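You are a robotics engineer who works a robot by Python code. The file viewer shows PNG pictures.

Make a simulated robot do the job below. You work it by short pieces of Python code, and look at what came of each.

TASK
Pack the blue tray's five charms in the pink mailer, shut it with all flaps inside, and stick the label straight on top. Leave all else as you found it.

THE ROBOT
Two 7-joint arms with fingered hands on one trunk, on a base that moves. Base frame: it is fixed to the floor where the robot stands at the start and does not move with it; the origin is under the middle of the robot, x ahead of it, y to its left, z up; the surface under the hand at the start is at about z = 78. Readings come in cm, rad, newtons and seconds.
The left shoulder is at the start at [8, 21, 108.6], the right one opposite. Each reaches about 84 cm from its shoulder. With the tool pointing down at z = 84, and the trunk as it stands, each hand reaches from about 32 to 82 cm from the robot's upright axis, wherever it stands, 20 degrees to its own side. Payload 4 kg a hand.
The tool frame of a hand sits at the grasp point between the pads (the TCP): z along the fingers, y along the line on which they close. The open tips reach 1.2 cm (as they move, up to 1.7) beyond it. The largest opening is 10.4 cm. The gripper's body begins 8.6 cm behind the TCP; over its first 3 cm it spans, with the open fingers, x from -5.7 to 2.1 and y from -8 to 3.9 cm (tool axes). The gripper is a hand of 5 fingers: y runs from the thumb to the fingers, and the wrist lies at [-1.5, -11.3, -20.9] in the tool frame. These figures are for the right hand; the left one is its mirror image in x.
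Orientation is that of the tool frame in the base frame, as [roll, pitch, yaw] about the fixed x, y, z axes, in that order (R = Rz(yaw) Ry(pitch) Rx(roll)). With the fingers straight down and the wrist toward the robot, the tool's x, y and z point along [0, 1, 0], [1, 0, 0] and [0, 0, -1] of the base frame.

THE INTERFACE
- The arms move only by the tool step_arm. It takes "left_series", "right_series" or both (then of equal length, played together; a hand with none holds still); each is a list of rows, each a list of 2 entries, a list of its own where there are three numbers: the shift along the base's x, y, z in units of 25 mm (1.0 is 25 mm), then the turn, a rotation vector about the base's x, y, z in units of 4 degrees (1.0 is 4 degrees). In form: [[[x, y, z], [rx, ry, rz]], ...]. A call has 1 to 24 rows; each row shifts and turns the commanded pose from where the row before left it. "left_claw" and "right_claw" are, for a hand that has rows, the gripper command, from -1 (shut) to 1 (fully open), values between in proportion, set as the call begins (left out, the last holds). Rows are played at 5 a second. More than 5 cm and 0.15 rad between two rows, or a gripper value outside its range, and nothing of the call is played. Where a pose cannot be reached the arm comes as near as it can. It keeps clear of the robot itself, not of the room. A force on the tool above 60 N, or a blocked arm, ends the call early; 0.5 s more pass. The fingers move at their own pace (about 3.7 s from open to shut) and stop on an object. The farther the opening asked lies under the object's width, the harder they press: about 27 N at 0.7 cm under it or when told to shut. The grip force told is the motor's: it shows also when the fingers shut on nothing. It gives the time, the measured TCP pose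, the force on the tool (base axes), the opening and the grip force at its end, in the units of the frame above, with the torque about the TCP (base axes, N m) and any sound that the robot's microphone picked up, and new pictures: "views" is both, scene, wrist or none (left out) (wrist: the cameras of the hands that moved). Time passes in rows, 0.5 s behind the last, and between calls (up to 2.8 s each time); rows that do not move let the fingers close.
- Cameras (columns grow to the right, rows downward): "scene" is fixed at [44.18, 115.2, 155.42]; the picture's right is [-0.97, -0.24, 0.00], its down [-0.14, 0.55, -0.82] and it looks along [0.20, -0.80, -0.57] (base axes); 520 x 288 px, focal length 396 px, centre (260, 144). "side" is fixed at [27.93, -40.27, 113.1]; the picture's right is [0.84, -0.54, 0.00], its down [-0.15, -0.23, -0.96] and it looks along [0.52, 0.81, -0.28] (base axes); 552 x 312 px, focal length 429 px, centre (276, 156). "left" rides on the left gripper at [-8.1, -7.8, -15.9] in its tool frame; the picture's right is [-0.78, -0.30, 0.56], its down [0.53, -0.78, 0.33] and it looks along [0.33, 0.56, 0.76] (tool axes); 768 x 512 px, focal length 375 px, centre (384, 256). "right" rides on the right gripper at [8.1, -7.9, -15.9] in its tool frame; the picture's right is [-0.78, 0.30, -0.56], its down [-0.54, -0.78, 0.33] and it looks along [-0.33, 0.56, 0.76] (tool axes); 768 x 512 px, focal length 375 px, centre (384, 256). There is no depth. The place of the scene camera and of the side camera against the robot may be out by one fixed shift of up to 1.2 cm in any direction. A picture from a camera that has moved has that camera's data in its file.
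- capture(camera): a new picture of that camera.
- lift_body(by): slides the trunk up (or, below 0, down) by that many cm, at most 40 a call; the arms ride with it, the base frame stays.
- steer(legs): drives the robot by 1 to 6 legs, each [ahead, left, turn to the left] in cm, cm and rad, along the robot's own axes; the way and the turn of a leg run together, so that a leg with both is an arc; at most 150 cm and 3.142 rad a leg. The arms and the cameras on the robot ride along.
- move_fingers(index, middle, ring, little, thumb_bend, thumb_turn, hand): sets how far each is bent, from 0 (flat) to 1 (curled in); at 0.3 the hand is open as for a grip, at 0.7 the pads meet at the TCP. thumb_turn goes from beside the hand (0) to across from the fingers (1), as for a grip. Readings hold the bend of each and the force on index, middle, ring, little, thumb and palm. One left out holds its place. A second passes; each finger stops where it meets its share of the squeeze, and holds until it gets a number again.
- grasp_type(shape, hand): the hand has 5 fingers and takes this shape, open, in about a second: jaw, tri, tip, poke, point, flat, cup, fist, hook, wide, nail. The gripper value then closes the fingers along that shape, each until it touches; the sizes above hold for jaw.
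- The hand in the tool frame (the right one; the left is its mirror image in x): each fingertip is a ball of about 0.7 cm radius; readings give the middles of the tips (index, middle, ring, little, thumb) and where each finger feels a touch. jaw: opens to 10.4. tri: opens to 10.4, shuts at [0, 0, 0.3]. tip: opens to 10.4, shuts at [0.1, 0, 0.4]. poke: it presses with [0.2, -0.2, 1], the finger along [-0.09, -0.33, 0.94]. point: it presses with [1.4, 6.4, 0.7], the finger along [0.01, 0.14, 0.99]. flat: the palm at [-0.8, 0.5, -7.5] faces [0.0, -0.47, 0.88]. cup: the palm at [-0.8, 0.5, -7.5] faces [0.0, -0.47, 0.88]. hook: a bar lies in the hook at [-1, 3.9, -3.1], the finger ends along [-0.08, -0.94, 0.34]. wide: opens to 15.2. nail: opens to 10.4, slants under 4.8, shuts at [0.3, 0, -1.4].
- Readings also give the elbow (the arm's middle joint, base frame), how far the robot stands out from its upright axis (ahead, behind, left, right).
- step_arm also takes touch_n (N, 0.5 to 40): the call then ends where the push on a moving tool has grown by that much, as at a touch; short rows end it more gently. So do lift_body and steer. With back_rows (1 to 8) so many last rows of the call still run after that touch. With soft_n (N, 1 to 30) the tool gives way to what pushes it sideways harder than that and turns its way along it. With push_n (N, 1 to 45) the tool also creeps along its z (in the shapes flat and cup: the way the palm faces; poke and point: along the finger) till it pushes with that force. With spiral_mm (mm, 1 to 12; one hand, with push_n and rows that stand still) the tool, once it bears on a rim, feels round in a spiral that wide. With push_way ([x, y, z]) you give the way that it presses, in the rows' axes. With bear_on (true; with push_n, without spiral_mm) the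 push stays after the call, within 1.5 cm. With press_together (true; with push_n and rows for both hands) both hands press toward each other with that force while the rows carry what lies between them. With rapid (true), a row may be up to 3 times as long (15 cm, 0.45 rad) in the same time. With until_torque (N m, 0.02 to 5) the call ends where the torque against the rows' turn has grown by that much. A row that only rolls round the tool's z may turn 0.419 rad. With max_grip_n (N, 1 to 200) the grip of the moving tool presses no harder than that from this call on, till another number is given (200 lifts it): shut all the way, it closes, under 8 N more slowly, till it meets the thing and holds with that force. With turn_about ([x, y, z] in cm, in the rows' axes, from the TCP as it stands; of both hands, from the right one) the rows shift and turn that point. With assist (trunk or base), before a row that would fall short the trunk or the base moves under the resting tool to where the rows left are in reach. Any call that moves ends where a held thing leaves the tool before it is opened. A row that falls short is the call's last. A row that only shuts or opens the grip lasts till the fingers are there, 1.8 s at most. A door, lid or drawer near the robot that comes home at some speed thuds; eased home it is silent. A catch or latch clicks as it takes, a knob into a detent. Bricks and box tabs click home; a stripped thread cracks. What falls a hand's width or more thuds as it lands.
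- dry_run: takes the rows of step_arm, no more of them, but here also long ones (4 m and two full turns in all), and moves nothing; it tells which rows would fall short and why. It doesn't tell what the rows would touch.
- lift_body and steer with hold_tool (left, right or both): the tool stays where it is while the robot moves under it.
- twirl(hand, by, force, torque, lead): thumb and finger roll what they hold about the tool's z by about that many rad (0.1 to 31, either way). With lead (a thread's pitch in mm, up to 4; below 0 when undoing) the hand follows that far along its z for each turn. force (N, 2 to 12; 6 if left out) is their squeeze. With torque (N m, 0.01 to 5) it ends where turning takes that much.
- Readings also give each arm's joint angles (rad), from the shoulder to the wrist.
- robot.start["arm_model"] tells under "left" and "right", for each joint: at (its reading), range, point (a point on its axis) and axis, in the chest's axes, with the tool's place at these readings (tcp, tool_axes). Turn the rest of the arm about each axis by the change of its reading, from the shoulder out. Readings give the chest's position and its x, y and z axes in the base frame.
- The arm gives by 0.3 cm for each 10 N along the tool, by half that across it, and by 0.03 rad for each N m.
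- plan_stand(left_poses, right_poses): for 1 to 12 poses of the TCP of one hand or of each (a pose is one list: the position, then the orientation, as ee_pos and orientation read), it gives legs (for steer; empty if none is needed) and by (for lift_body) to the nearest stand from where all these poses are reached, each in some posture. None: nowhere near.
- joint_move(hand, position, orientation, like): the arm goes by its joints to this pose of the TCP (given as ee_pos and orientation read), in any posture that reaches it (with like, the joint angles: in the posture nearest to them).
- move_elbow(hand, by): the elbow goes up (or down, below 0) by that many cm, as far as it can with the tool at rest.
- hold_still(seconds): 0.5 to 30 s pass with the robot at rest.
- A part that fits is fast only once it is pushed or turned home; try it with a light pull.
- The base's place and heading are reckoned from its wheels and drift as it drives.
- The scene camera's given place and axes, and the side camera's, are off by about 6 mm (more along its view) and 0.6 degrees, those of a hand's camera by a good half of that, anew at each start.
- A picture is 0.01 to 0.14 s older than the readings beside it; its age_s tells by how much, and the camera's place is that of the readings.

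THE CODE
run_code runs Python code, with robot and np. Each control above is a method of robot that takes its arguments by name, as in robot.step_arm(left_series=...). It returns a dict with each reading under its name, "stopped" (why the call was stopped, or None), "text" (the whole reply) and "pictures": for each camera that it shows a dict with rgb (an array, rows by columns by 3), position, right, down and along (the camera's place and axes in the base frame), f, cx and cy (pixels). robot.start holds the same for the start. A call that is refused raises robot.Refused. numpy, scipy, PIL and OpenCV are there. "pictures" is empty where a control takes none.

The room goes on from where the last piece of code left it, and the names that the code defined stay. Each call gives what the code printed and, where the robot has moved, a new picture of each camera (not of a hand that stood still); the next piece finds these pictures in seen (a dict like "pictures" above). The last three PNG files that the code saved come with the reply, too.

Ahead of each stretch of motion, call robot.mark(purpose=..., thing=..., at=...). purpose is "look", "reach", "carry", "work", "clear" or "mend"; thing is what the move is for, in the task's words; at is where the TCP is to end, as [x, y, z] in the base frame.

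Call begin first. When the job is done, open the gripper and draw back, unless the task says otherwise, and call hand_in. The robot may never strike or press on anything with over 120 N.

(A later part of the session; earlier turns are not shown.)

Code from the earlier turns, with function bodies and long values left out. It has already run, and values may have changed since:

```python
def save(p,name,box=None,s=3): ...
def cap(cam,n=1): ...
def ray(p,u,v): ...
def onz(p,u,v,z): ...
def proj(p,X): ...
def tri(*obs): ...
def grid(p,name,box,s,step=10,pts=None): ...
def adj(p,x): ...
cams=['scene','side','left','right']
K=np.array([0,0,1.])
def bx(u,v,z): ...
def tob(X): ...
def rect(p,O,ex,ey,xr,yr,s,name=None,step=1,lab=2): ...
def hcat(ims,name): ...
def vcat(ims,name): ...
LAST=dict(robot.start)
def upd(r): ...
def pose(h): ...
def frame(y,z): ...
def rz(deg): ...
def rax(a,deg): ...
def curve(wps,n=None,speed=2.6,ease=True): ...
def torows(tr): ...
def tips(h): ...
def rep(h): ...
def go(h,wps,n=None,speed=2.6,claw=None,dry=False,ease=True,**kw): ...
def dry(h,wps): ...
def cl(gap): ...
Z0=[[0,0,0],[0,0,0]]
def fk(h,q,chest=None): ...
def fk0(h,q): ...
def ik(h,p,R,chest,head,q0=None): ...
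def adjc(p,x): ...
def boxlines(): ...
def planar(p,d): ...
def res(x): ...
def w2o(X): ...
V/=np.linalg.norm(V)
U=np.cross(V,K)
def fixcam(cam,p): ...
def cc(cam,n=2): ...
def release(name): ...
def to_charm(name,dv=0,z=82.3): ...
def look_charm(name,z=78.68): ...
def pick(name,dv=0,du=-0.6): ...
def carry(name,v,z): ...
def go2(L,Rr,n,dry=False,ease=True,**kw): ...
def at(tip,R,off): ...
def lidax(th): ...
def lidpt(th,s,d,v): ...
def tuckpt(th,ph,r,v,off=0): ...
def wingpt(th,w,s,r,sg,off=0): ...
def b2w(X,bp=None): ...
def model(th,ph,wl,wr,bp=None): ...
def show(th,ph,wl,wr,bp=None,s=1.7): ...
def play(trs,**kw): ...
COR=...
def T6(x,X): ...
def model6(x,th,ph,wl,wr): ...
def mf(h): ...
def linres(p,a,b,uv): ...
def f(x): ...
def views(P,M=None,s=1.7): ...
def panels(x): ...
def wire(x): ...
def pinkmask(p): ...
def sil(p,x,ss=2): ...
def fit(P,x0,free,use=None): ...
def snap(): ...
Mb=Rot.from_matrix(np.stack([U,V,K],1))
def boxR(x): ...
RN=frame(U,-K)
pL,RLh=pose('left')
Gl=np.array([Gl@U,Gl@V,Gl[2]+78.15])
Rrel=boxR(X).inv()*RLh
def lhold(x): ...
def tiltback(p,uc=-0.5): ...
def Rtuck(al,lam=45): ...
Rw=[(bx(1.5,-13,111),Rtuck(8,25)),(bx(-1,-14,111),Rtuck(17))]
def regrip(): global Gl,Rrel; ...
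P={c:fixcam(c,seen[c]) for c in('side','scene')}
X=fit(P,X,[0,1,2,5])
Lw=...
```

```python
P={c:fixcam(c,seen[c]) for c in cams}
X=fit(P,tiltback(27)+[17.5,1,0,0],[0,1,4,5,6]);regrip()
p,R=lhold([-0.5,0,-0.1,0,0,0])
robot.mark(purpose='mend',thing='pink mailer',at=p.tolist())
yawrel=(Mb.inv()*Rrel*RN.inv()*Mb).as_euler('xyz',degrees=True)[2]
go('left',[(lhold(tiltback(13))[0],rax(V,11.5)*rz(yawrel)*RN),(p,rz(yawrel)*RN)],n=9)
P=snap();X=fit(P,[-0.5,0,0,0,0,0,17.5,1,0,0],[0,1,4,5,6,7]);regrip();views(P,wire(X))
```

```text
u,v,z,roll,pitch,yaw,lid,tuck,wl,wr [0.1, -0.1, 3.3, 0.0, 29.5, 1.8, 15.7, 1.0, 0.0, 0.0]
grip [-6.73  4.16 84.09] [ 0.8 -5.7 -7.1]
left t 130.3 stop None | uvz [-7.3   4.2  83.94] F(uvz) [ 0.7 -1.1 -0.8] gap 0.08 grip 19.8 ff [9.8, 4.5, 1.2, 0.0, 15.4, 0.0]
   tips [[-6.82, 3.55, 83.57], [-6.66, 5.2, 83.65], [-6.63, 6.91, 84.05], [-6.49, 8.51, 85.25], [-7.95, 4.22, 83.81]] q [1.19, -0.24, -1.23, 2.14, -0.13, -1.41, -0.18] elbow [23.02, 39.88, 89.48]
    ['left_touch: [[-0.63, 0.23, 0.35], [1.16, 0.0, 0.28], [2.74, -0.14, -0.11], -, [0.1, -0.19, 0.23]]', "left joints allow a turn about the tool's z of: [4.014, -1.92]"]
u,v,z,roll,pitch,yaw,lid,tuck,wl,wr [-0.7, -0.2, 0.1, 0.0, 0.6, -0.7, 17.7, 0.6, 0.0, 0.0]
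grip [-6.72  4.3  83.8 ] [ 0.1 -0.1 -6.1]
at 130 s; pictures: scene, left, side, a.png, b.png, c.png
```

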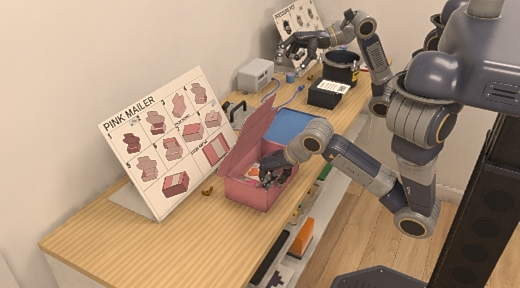

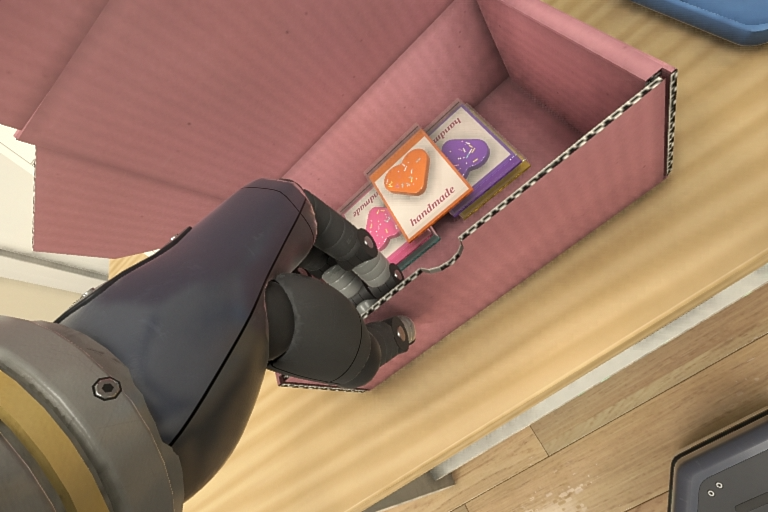

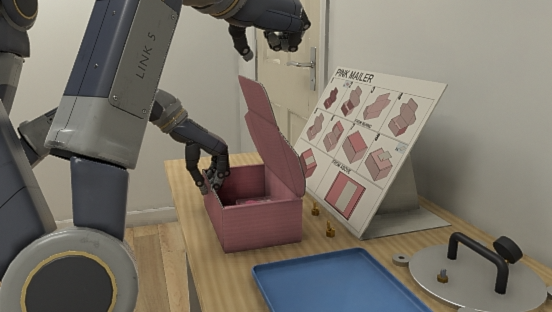

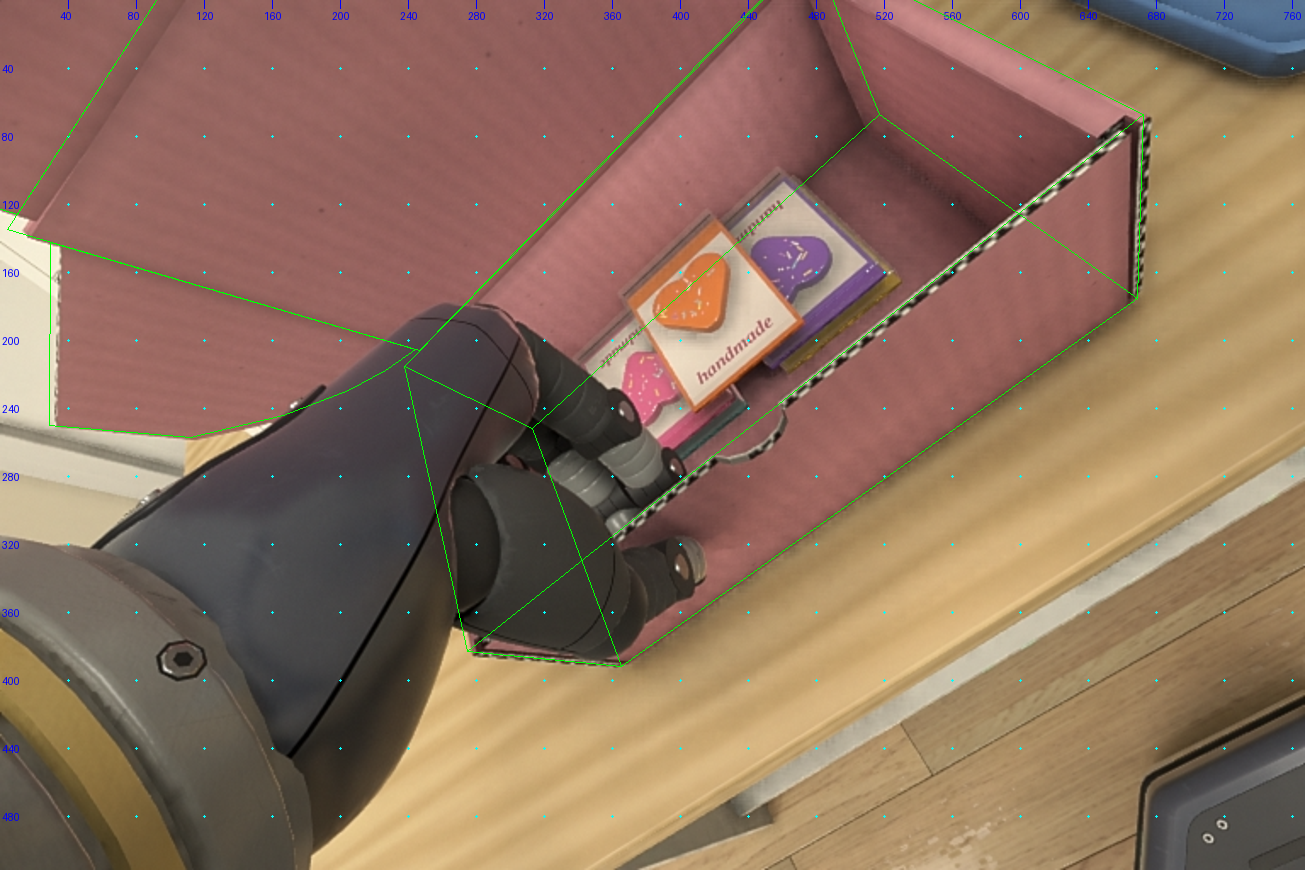

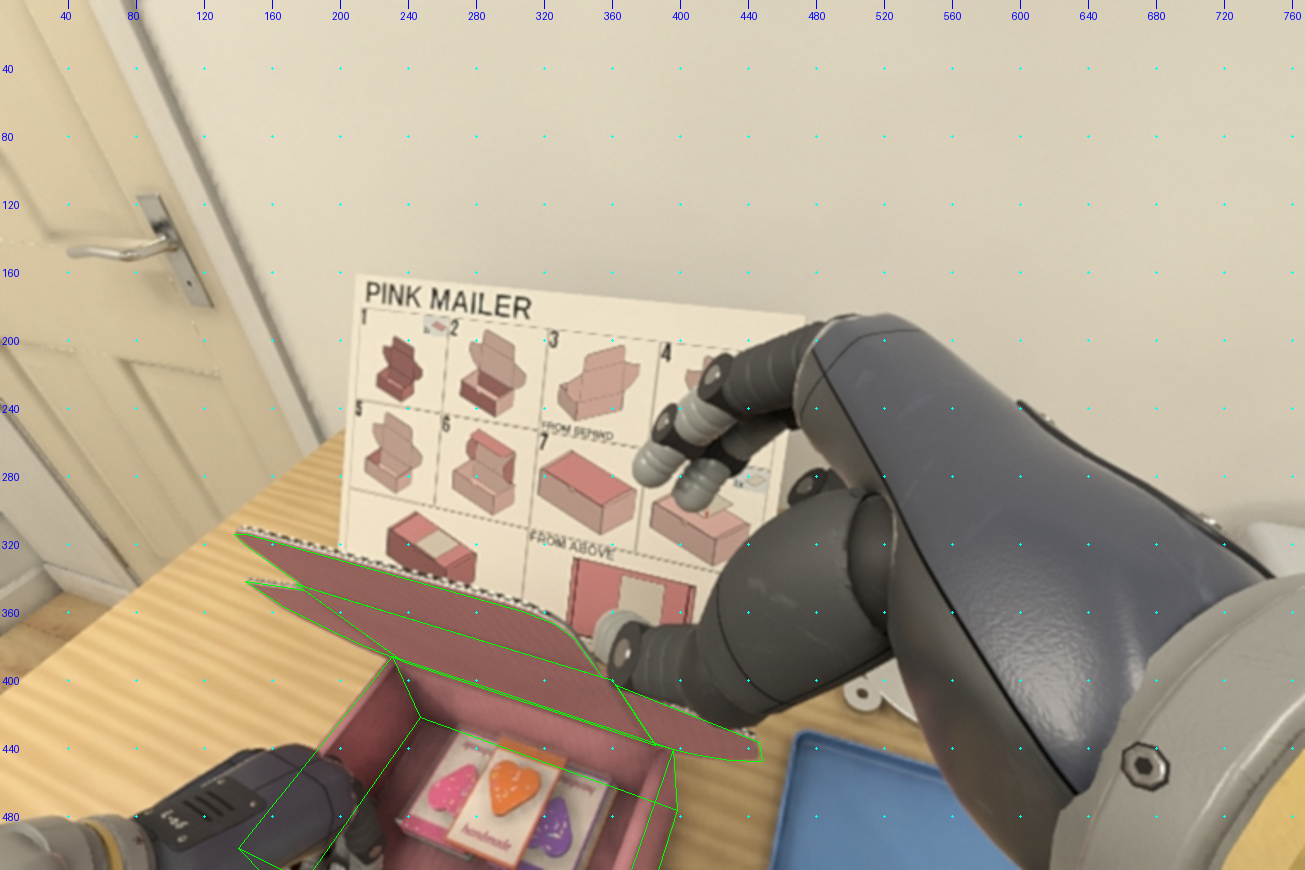

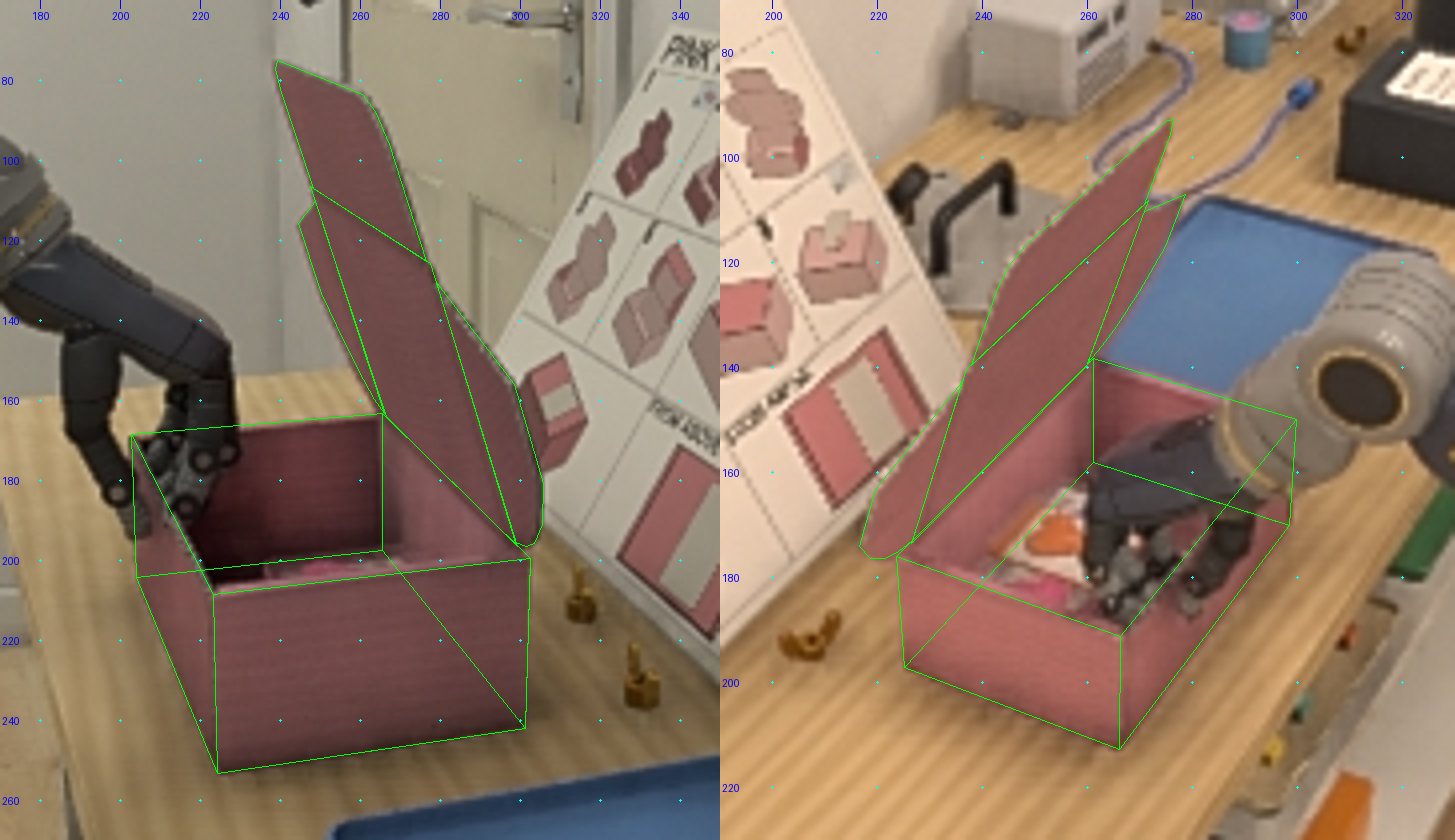

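```python
X[2]=0;X[4]=0
def tk(th,ph,al,r=4.9,v=-6.0,lam=50): return (T6(X,tuckpt(th,ph,r,v)),rz(X[5])*Rtuck(al,lam))
g=tk(17.4,0.6,18)
fold=[tk(13,20,37),tk(2,50,54),tk(-12,82,68),tk(-24,110,76),tk(-30,132,79)]
dry('right',[g]+fold)
for f_ in fold:
    q,e_,pts=ik('right',*f_,np.array(LAST['chest position']),LAST['robot x, y, heading'][2],LAST['right_joint angles']);print(q.round(2),'elbow',tob(pts[3]).round(0),'wrist',tob(pts[5]).round(1),'cam',tob(f_[0]+f_[1].apply([8.1,-7.9,-15.9])).round(1))
robot.mark(purpose='reach',thing="mailer's front flap",at=g[0].tolist())
pl,Rl=pose('left')
go2([(pl-[0,0,0.2],Rl)],[(g[0]-g[1].apply([0,0,4]),g[1]),g],9,right_claw=cl(2.2))
upd(robot.step_arm(right_series=[Z0],right_claw=-1,max_grip_n=14));rep('right');rep('left')
```

```text
every row is in reach
right fingertips at the last pose, as now bent (base frame): [[70.7, 17.9, 99.2], [71.7, 16.4, 99.0], [67.2, 11.9, 96.1], [67.3, 10.6, 95.9], [70.1, 17.4, 93.7]]
[ 0.11  0.08 -0.48  2.05  0.49 -0.65  0.28] elbow [-39. -32.  89.] wrist [-16.5 -23.  106. ] cam [-16.1 -13.  111.3]
[-0.14  0.   -0.2   1.9   1.2  -0.35 -0.63] elbow [-42. -32.  89.] wrist [-15.4 -23.  100.3] cam [-16.6 -13.  105.5]
[ 0.97  0.32 -1.55  1.65 -0.05  0.31  0.7 ] elbow [-36. -40.  90.] wrist [-12.  -23.   94.7] cam [-14.4 -13.   99.4]
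[ 0.57  0.23 -1.03  1.42 -0.33  0.59  0.81] elbow [-36. -36.  89.] wrist [ -8.7 -23.1  90.4] cam [-11.7 -13.   94.7]
[ 0.29  0.24 -0.71  1.27 -0.37  0.74  0.78] elbow [-35. -34.  89.] wrist [ -7.  -23.1  87.6] cam [-10.2 -13.   91.8]
left t 132.6 stop None | uvz [-7.27  4.25 83.83] F(uvz) [0.1 0.1 2.1] gap 0.03 grip 20.2 ff [10.3, 4.0, 1.1, 0.0, 15.6, 0.0]
   tips [[-6.84, 3.38, 83.41], [-6.63, 5.25, 83.53], [-6.54, 6.86, 83.76], [-6.46, 8.57, 85.13], [-7.92, 4.27, 83.7]] q [1.19, -0.24, -1.23, 2.13, -0.13, -1.41, -0.18] elbow [23.25, 40.24, 89.35]
    ['left_touch: [[-0.83, 0.1, 0.33], [1.0, 0.06, 0.38], [2.7, -0.22, 0.06], -, [0.0, -0.17, 0.25]]', "left joints allow a turn about the tool's z of: [3.316, -1.571]", "right joints allow a turn about the tool's z of: [1.92, -3.84]"]
right t 132.6 stop None | uvz [  0.22  -6.09 103.23] F(uvz) [-0.1 -0.  -0.6] gap 2.22 grip 0.1 ff [0.1, 0.1, 0.0, 0.0, 0.0, 0.0]
   tips [[1.76, -5.32, 104.22], [2.23, -6.45, 102.82], [-1.02, -11.89, 104.62], [-1.11, -13.12, 104.0], [-1.49, -5.82, 102.53]] q [0.33, 0.35, -0.76, 2.07, 0.41, -1.04, 0.81] elbow [25.36, -1.29, 89.92]
    ['left_touch: [[-0.83, 0.1, 0.33], [1.0, 0.06, 0.38], [2.7, -0.22, 0.06], -, [0.0, -0.17, 0.25]]', "left joints allow a turn about the tool's z of: [3.316, -1.571]", "right joints allow a turn about the tool's z of: [1.92, -3.84]"]
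right t 133.9 stop None | uvz [  0.21  -6.13 103.28] F(uvz) [-0.8  0.4  0.5] gap 0.0 grip 13.9 ff [4.5, 2.4, 0.0, 0.1, 7.0, 0.1]
   tips [[0.5, -5.28, 103.85], [1.0, -6.44, 102.53], [-1.04, -12.04, 104.83], [-1.08, -13.24, 104.18], [-0.61, -5.88, 102.81]] q [0.33, 0.35, -0.75, 2.07, 0.41, -1.04, 0.81] elbow [25.36, -1.29, 89.92]
    ['left_mean force: [0.47, 0.68, 2.6]', 'left_touch: [[-0.81, 0.19, 0.38], [1.01, 0.03, 0.24], [2.69, -0.17, 0.04], -, [-0.03, -0.12, 0.15]]', 'right_mean force: [-0.01, 0.03, 0.21]', 'right_touch: [[0.87, -0.05, 0.58], [-0.93, 0.05, 0.42], -, -, [-0.05, -0.3, 0.24]]', "right joints allow a turn about the tool's z of: [1.92, -3.84]"]
left t 133.9 stop None | uvz [-7.29  4.22 83.82] F(uvz) [0.6 0.2 3.3] gap 0.05 grip 19.7 ff [11.3, 4.0, 1.1, 0.0, 16.1, 0.0]
   tips [[-6.78, 3.53, 83.49], [-6.65, 5.22, 83.53], [-6.56, 6.83, 83.76], [-6.49, 8.53, 85.14], [-7.95, 4.24, 83.69]] q [1.19, -0.24, -1.23, 2.13, -0.13, -1.41, -0.18] elbow [23.25, 40.24, 89.35]
    ['left_mean force: [0.47, 0.68, 2.6]', 'left_touch: [[-0.81, 0.19, 0.38], [1.01, 0.03, 0.24], [2.69, -0.17, 0.04], -, [-0.03, -0.12, 0.15]]', 'right_mean force: [-0.01, 0.03, 0.21]', 'right_touch: [[0.87, -0.05, 0.58], [-0.93, 0.05, 0.42], -, -, [-0.05, -0.3, 0.24]]', "right joints allow a turn about the tool's z of: [1.92, -3.84]"]
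at 134 s; pictures: scene, right, side
```

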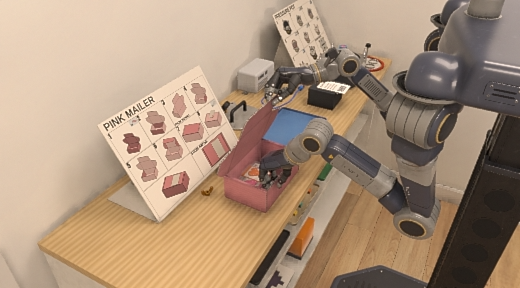

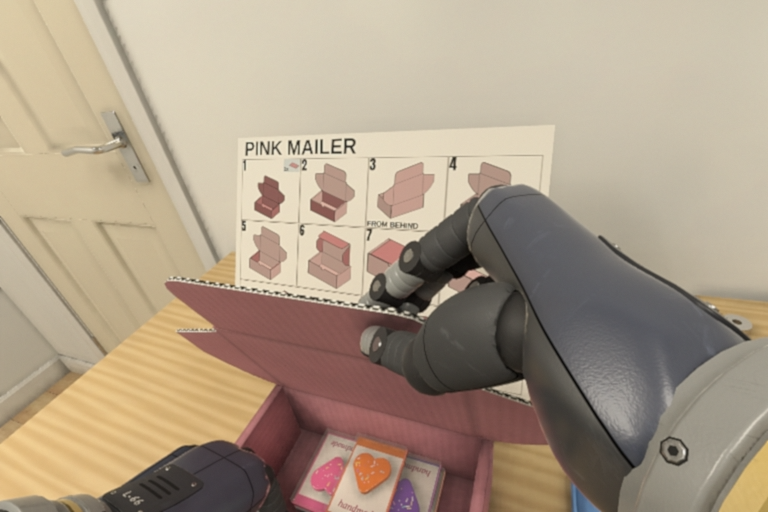

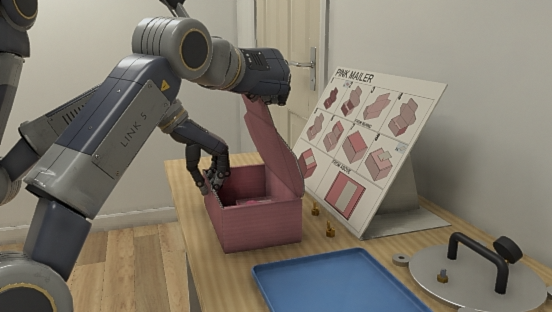

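```python
def tk(th,ph,al,r=4.7,v=-5.75,lam=50): return at(T6(X,tuckpt(th,ph,r,v)),rz(X[5])*Rtuck(al,lam),np.array([0,-0.1,0.33]))
w=[tk(15,12,32),tk(10,28,44),tk(2,50,56)]
robot.mark(purpose='work',thing="mailer's front flap",at=tk(-30,132,79)[0].tolist())
go('right',w,n=9,claw=-1,max_grip_n=24);rep('left')
X0=X.copy()
P=snap();X1=fit(P,np.r_[X[:6],2,50,0,0],[0,1,4,5,6,7]);views(P,wire(X1))
```

```text
right t 136.2 stop None | uvz [  1.26  -6.23 102.67] F(uvz) [-4.3  3.8  8.2] gap 0.0 grip 24.0 ff [19.7, 6.9, 0.1, 0.0, 25.5, 0.0]
   tips [[1.36, -5.2, 103.57], [2.24, -6.65, 102.3], [-0.87, -12.79, 103.51], [-0.49, -13.92, 102.98], [0.68, -5.71, 102.32]] q [0.51, -0.01, -0.83, 1.9, 1.32, -0.36, -0.77] elbow [16.45, 5.03, 88.74]
    ['left_touch: [[-0.62, 0.17, 0.46], [1.07, 0.02, 0.22], [2.69, -0.27, -0.16], -, [0.1, -0.14, 0.15]]', 'right_touch: [[1.26, 0.34, 0.41], [-0.82, -0.15, 0.13], -, -, [0.34, -0.19, 0.25]]', "right joints allow a turn about the tool's z of: [0.0, -5.934]"]
left t 136.2 stop None | uvz [-7.32  4.05 83.87] F(uvz) [ 3.3 -1.3  2. ] gap 0.01 grip 20.1 ff [12.4, 4.1, 0.8, 0.0, 15.1, 0.0]
   tips [[-6.8, 3.35, 83.49], [-6.7, 5.11, 83.57], [-6.71, 6.69, 84.0], [-6.51, 8.37, 85.17], [-7.98, 4.07, 83.73]] q [1.19, -0.23, -1.23, 2.13, -0.13, -1.41, -0.18] elbow [23.41, 40.4, 89.57]
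    ['left_touch: [[-0.62, 0.17, 0.46], [1.07, 0.02, 0.22], [2.69, -0.27, -0.16], -, [0.1, -0.14, 0.15]]', 'right_touch: [[1.26, 0.34, 0.41], [-0.82, -0.15, 0.13], -, -, [0.34, -0.19, 0.25]]', "right joints allow a turn about the tool's z of: [0.0, -5.934]"]
u,v,z,roll,pitch,yaw,lid,tuck,wl,wr [-0.3, 0.0, 0.0, 0.0, 0.1, 0.9, 12.5, 21.5, 0.0, 0.0]
at 136 s; pictures: scene, right, side, a.png, b.png, c.png
```

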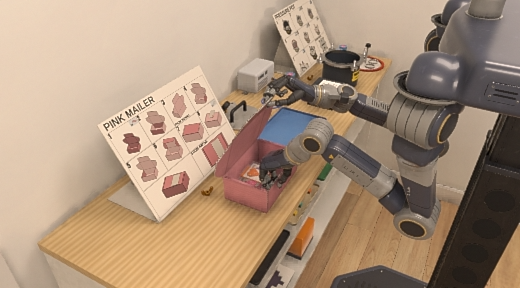

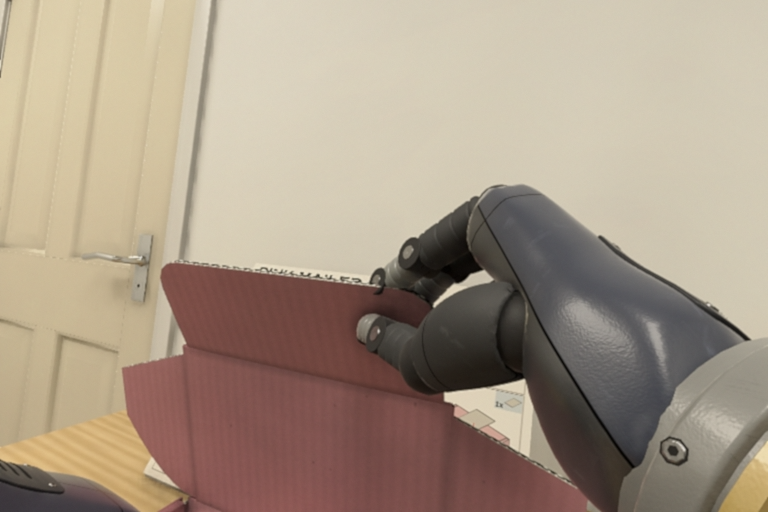

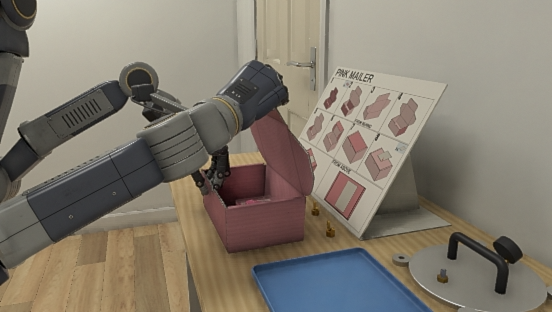

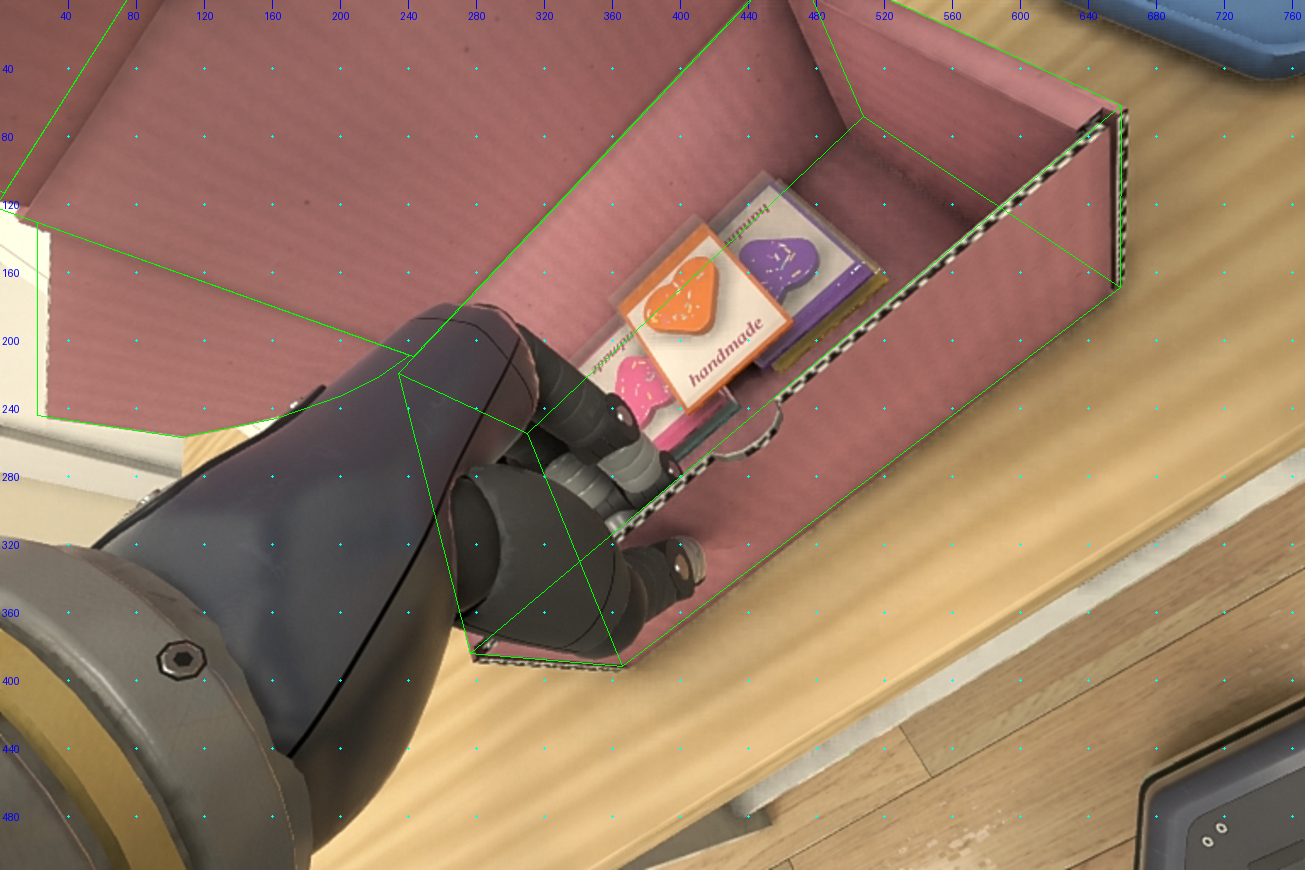

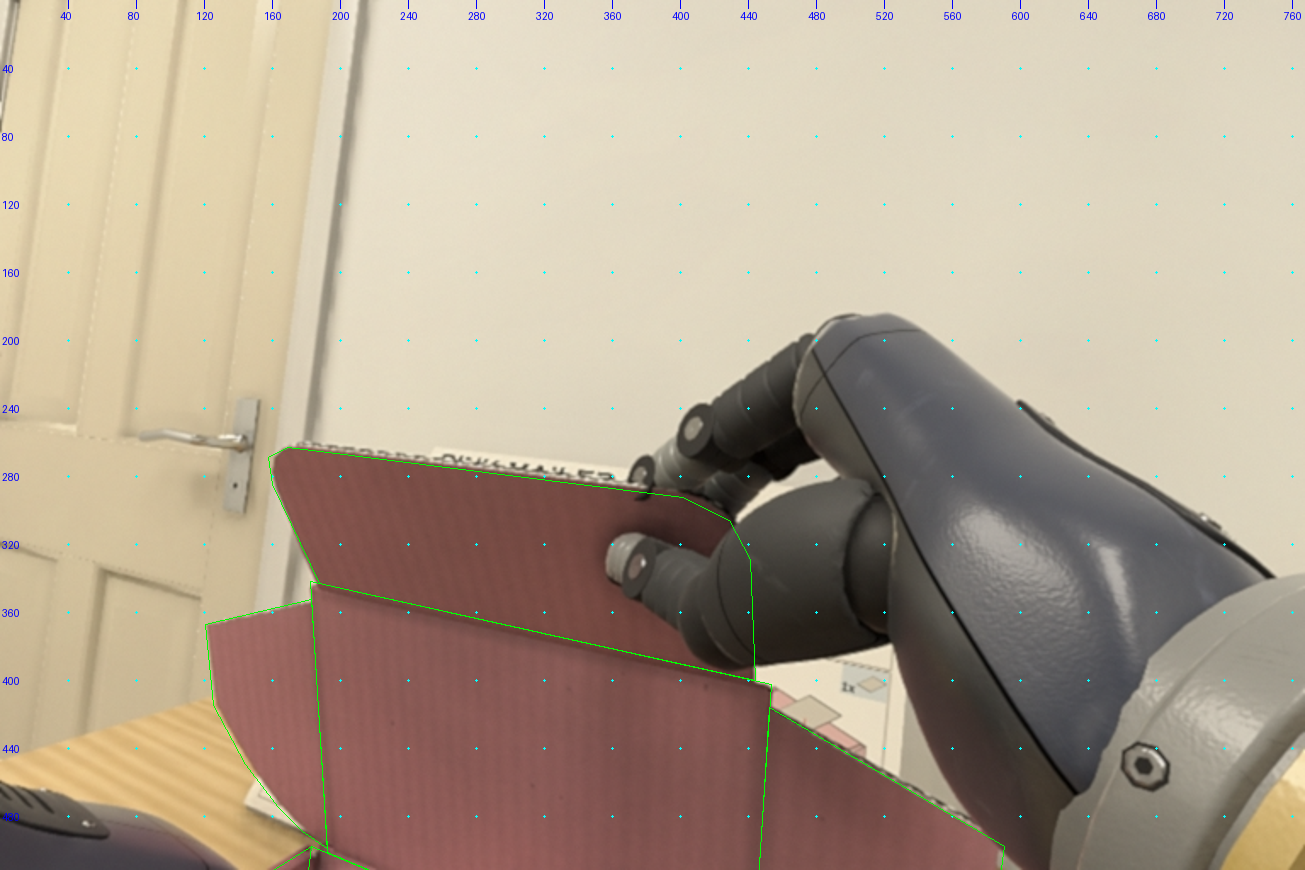

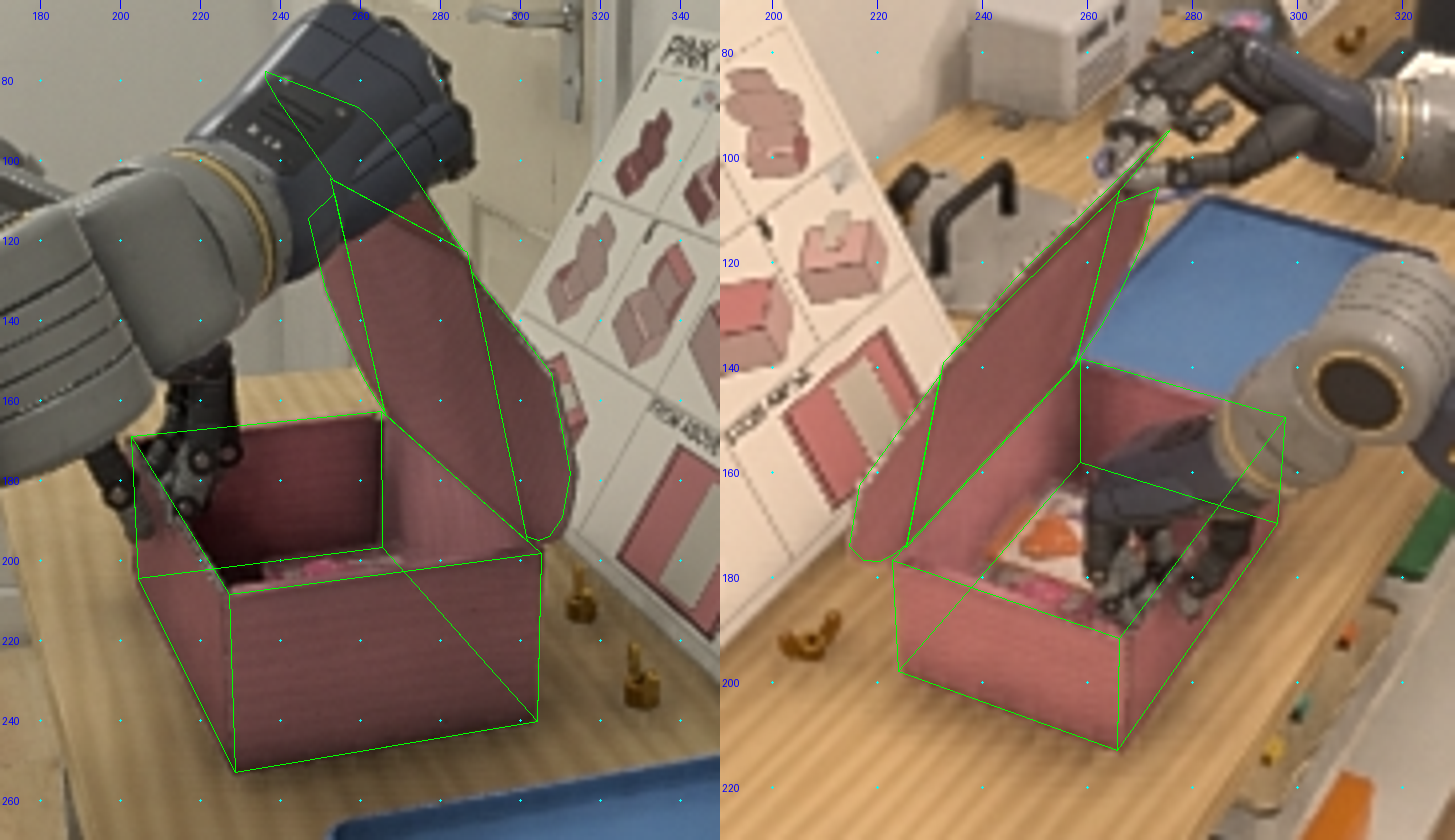

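```python
print(LAST['right_moment'])
X[0]=-0.45;X[1]=-0.1;X[5]=0.3
w=[tk(-3,66,60,r=4.6),tk(-10,84,65,r=4.6)]
go('right',w,n=7);rep('left')
P=snap();X1=fit(P,np.r_[X[:6],-8,70,0,0],[0,1,4,5,6,7]);views(P,wire(X1))
```

```text
[0.05, 0.19, 0.1]
right t 137.8 stop None | uvz [  3.82  -5.9  100.38] F(uvz) [-1.9  5.1  7.4] gap 0.0 grip 24.2 ff [11.9, 12.9, 0.1, 0.1, 19.1, 0.0]
   tips [[3.65, -5.17, 100.78], [4.89, -6.27, 100.51], [1.65, -12.48, 100.94], [2.13, -13.61, 100.5], [3.62, -5.79, 99.66]] q [0.46, 0.07, -0.79, 1.68, 2.12, -0.41, -1.63] elbow [18.31, 3.35, 88.42]
    ['left_touch: [[-0.71, 0.29, 0.4], [1.09, -0.11, 0.35], [2.76, -0.3, -0.13], -, [0.09, -0.24, 0.16]]', 'right_touch: [[0.67, -0.05, 0.35], [-1.07, 0.18, 0.4], -, -, [-0.01, -0.35, 0.19]]', "right joints allow a turn about the tool's z of: [0.349, -5.934]"]
left t 137.8 stop None | uvz [-7.33  4.06 83.87] F(uvz) [ 1.4 -1.7  2.4] gap 0.01 grip 20.7 ff [12.2, 3.9, 0.8, 0.0, 15.5, 0.0]
   tips [[-6.8, 3.36, 83.49], [-6.8, 5.26, 83.58], [-6.71, 6.71, 84.0], [-6.51, 8.38, 85.17], [-7.98, 4.08, 83.73]] q [1.19, -0.23, -1.24, 2.13, -0.13, -1.41, -0.17] elbow [23.41, 40.4, 89.57]
    ['left_touch: [[-0.71, 0.29, 0.4], [1.09, -0.11, 0.35], [2.76, -0.3, -0.13], -, [0.09, -0.24, 0.16]]', 'right_touch: [[0.67, -0.05, 0.35], [-1.07, 0.18, 0.4], -, -, [-0.01, -0.35, 0.19]]', "right joints allow a turn about the tool's z of: [0.349, -5.934]"]
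u,v,z,roll,pitch,yaw,lid,tuck,wl,wr [-0.4, 0.1, 0.1, 0.0, 0.8, 0.6, -9.7, 85.6, 0.0, 0.0]
at 138 s; pictures: scene, right, side, a.png, b.png, c.png
```

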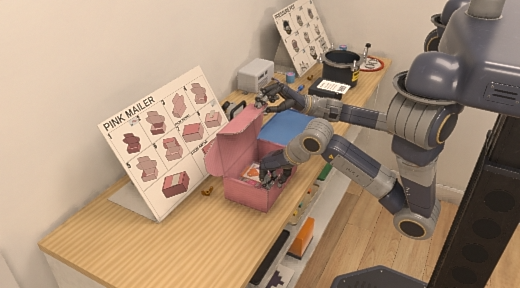

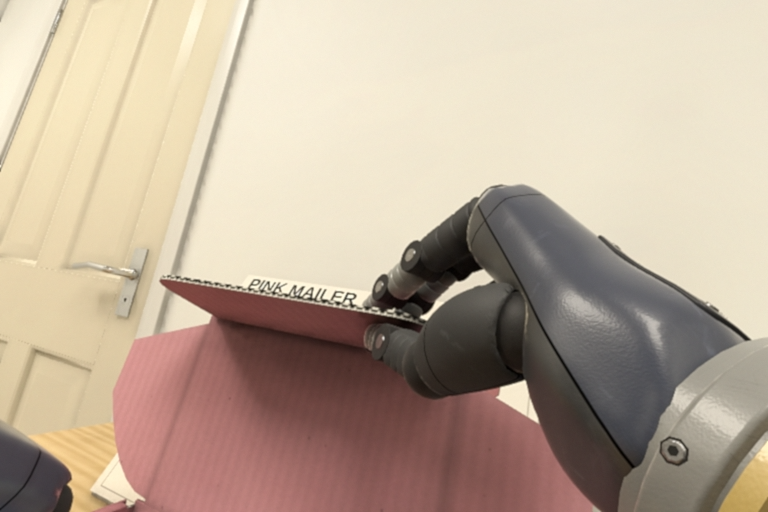

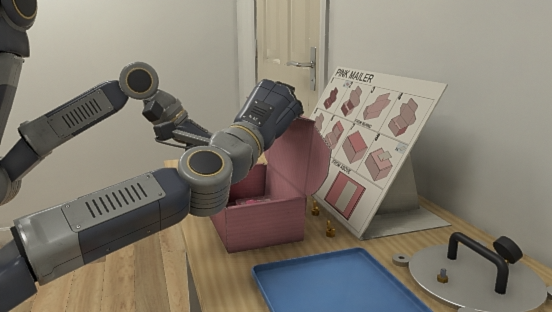

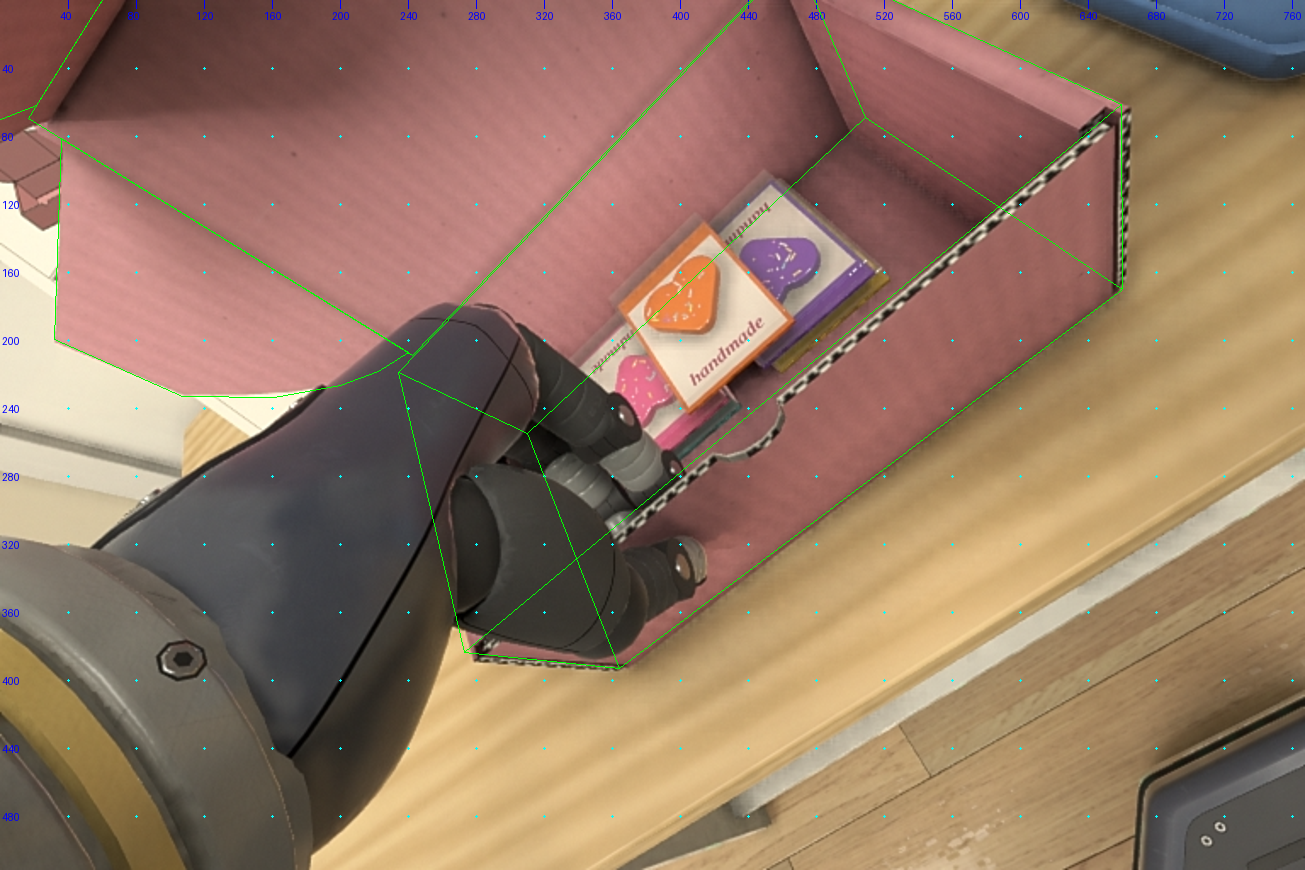

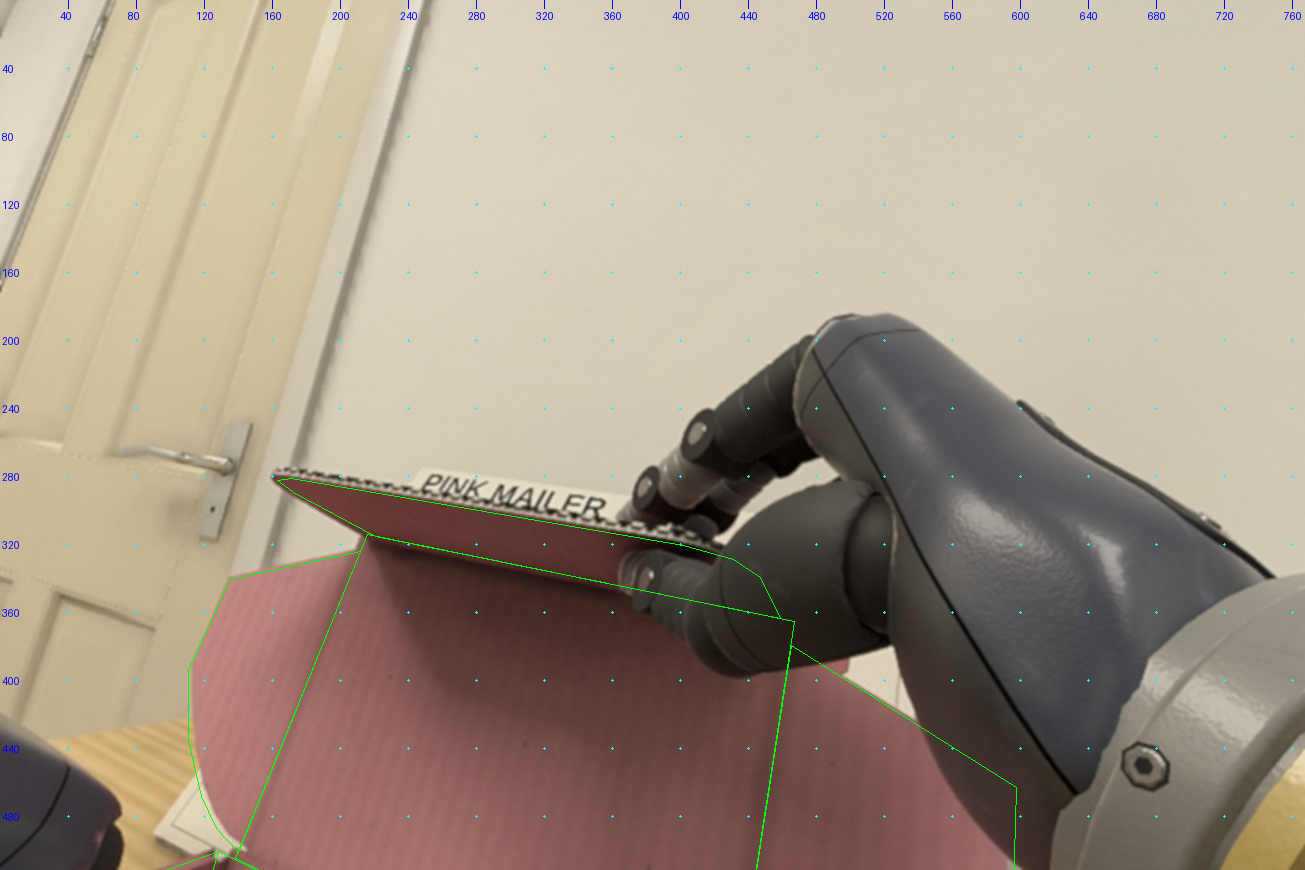

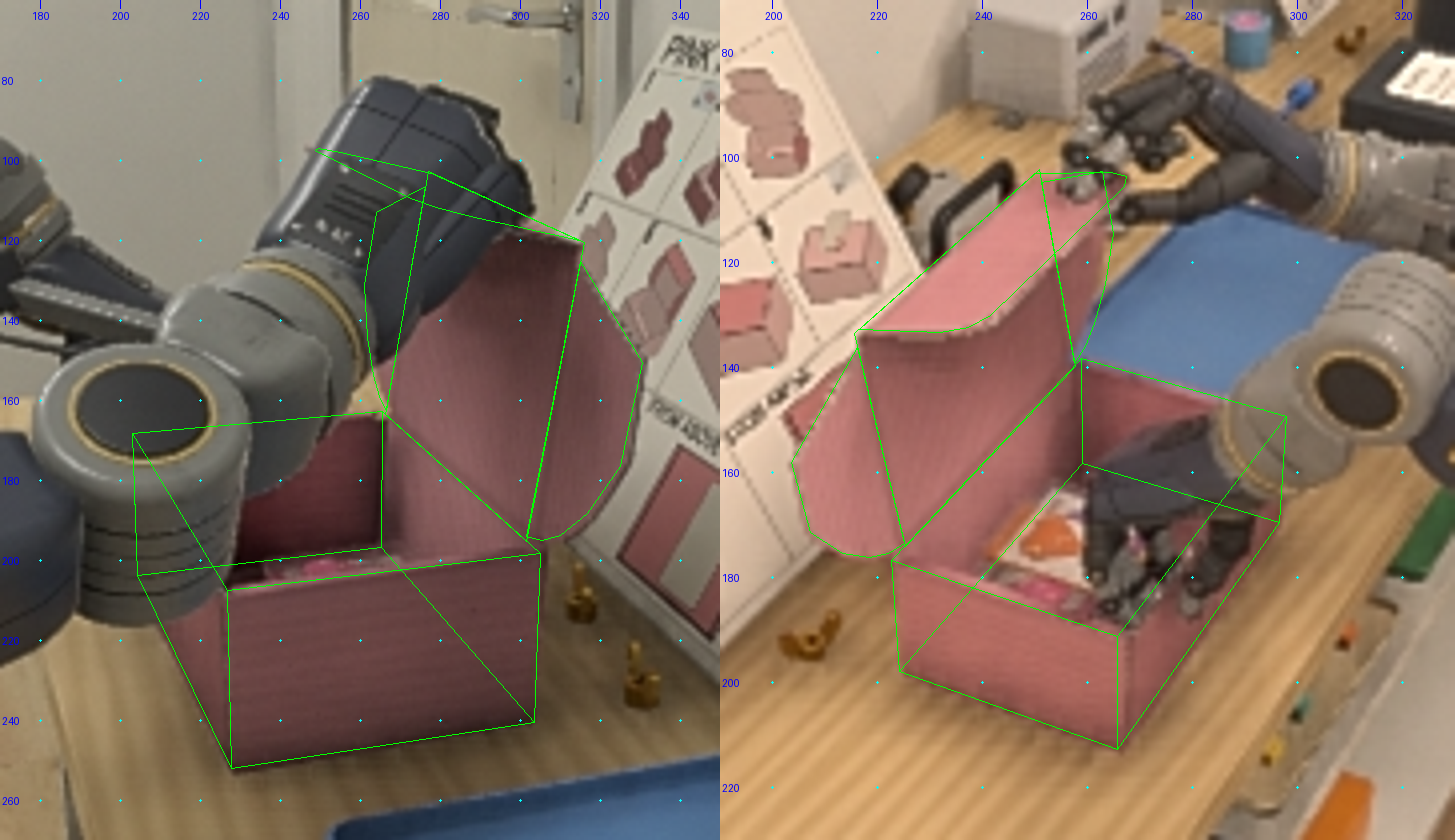

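```python
w=[tk(-21,110,73,r=4.5,v=-5.6),tk(-30,137,79,r=4.5,v=-5.55)]
go('right',w,n=9,dry=True)
go('right',w,n=9,claw=-1,max_grip_n=14);rep('left')
P=snap();X1=fit(P,np.r_[X[:6],-30,135,0,0],[0,1,4,5,6,7]);views(P,wire(X1))
```

```text
every row is in reach
right fingertips at the last pose, as now bent (base frame): [[71.4, 17.8, 96.4], [72.3, 16.4, 96.4], [67.5, 11.2, 96.1], [67.8, 10.0, 95.7], [71.4, 17.2, 95.2]]
right t 139.9 stop None | uvz [ 8.43 -6.01 96.27] F(uvz) [0.3 3.3 7.6] gap 0.0 grip 14.4 ff [5.7, 12.4, 0.0, 0.0, 11.3, 0.0]
   tips [[7.88, -5.04, 96.56], [9.46, -6.14, 96.92], [6.14, -12.57, 96.21], [6.7, -13.71, 95.88], [8.68, -6.11, 95.36]] q [0.2, 0.26, -0.6, 1.23, 2.75, -0.77, -2.34] elbow [23.47, 1.3, 89.15]
    ['left_touch: [[-0.28, 0.17, 0.43], [1.09, -0.07, 0.23], [2.68, -0.28, 0.04], -, [0.29, -0.25, 0.14]]', 'right_touch: [[0.89, -0.14, 0.42], [-1.02, 0.48, 0.83], -, -, [-0.23, -0.19, 0.13]]', "right joints allow a turn about the tool's z of: [0.349, -2.269]"]
left t 139.9 stop None | uvz [-7.32  4.02 83.86] F(uvz) [ 2.1 -2.5  3.2] gap 0.02 grip 20.2 ff [12.1, 4.3, 1.3, 0.0, 15.9, 0.0]
   tips [[-6.7, 3.64, 83.61], [-6.79, 5.22, 83.56], [-6.69, 6.75, 83.86], [-6.5, 8.34, 85.16], [-7.97, 4.2, 83.72]] q [1.19, -0.23, -1.23, 2.13, -0.13, -1.41, -0.18] elbow [23.1, 40.24, 89.45]
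    ['left_touch: [[-0.28, 0.17, 0.43], [1.09, -0.07, 0.23], [2.68, -0.28, 0.04], -, [0.29, -0.25, 0.14]]', 'right_touch: [[0.89, -0.14, 0.42], [-1.02, 0.48, 0.83], -, -, [-0.23, -0.19, 0.13]]', "right joints allow a turn about the tool's z of: [0.349, -2.269]"]
u,v,z,roll,pitch,yaw,lid,tuck,wl,wr [-0.2, 0.2, 0.1, 0.0, 0.7, 0.1, -30.6, 135.5, 0.0, 0.0]
at 140 s; pictures: scene, right, side, a.png, b.png, c.png
```

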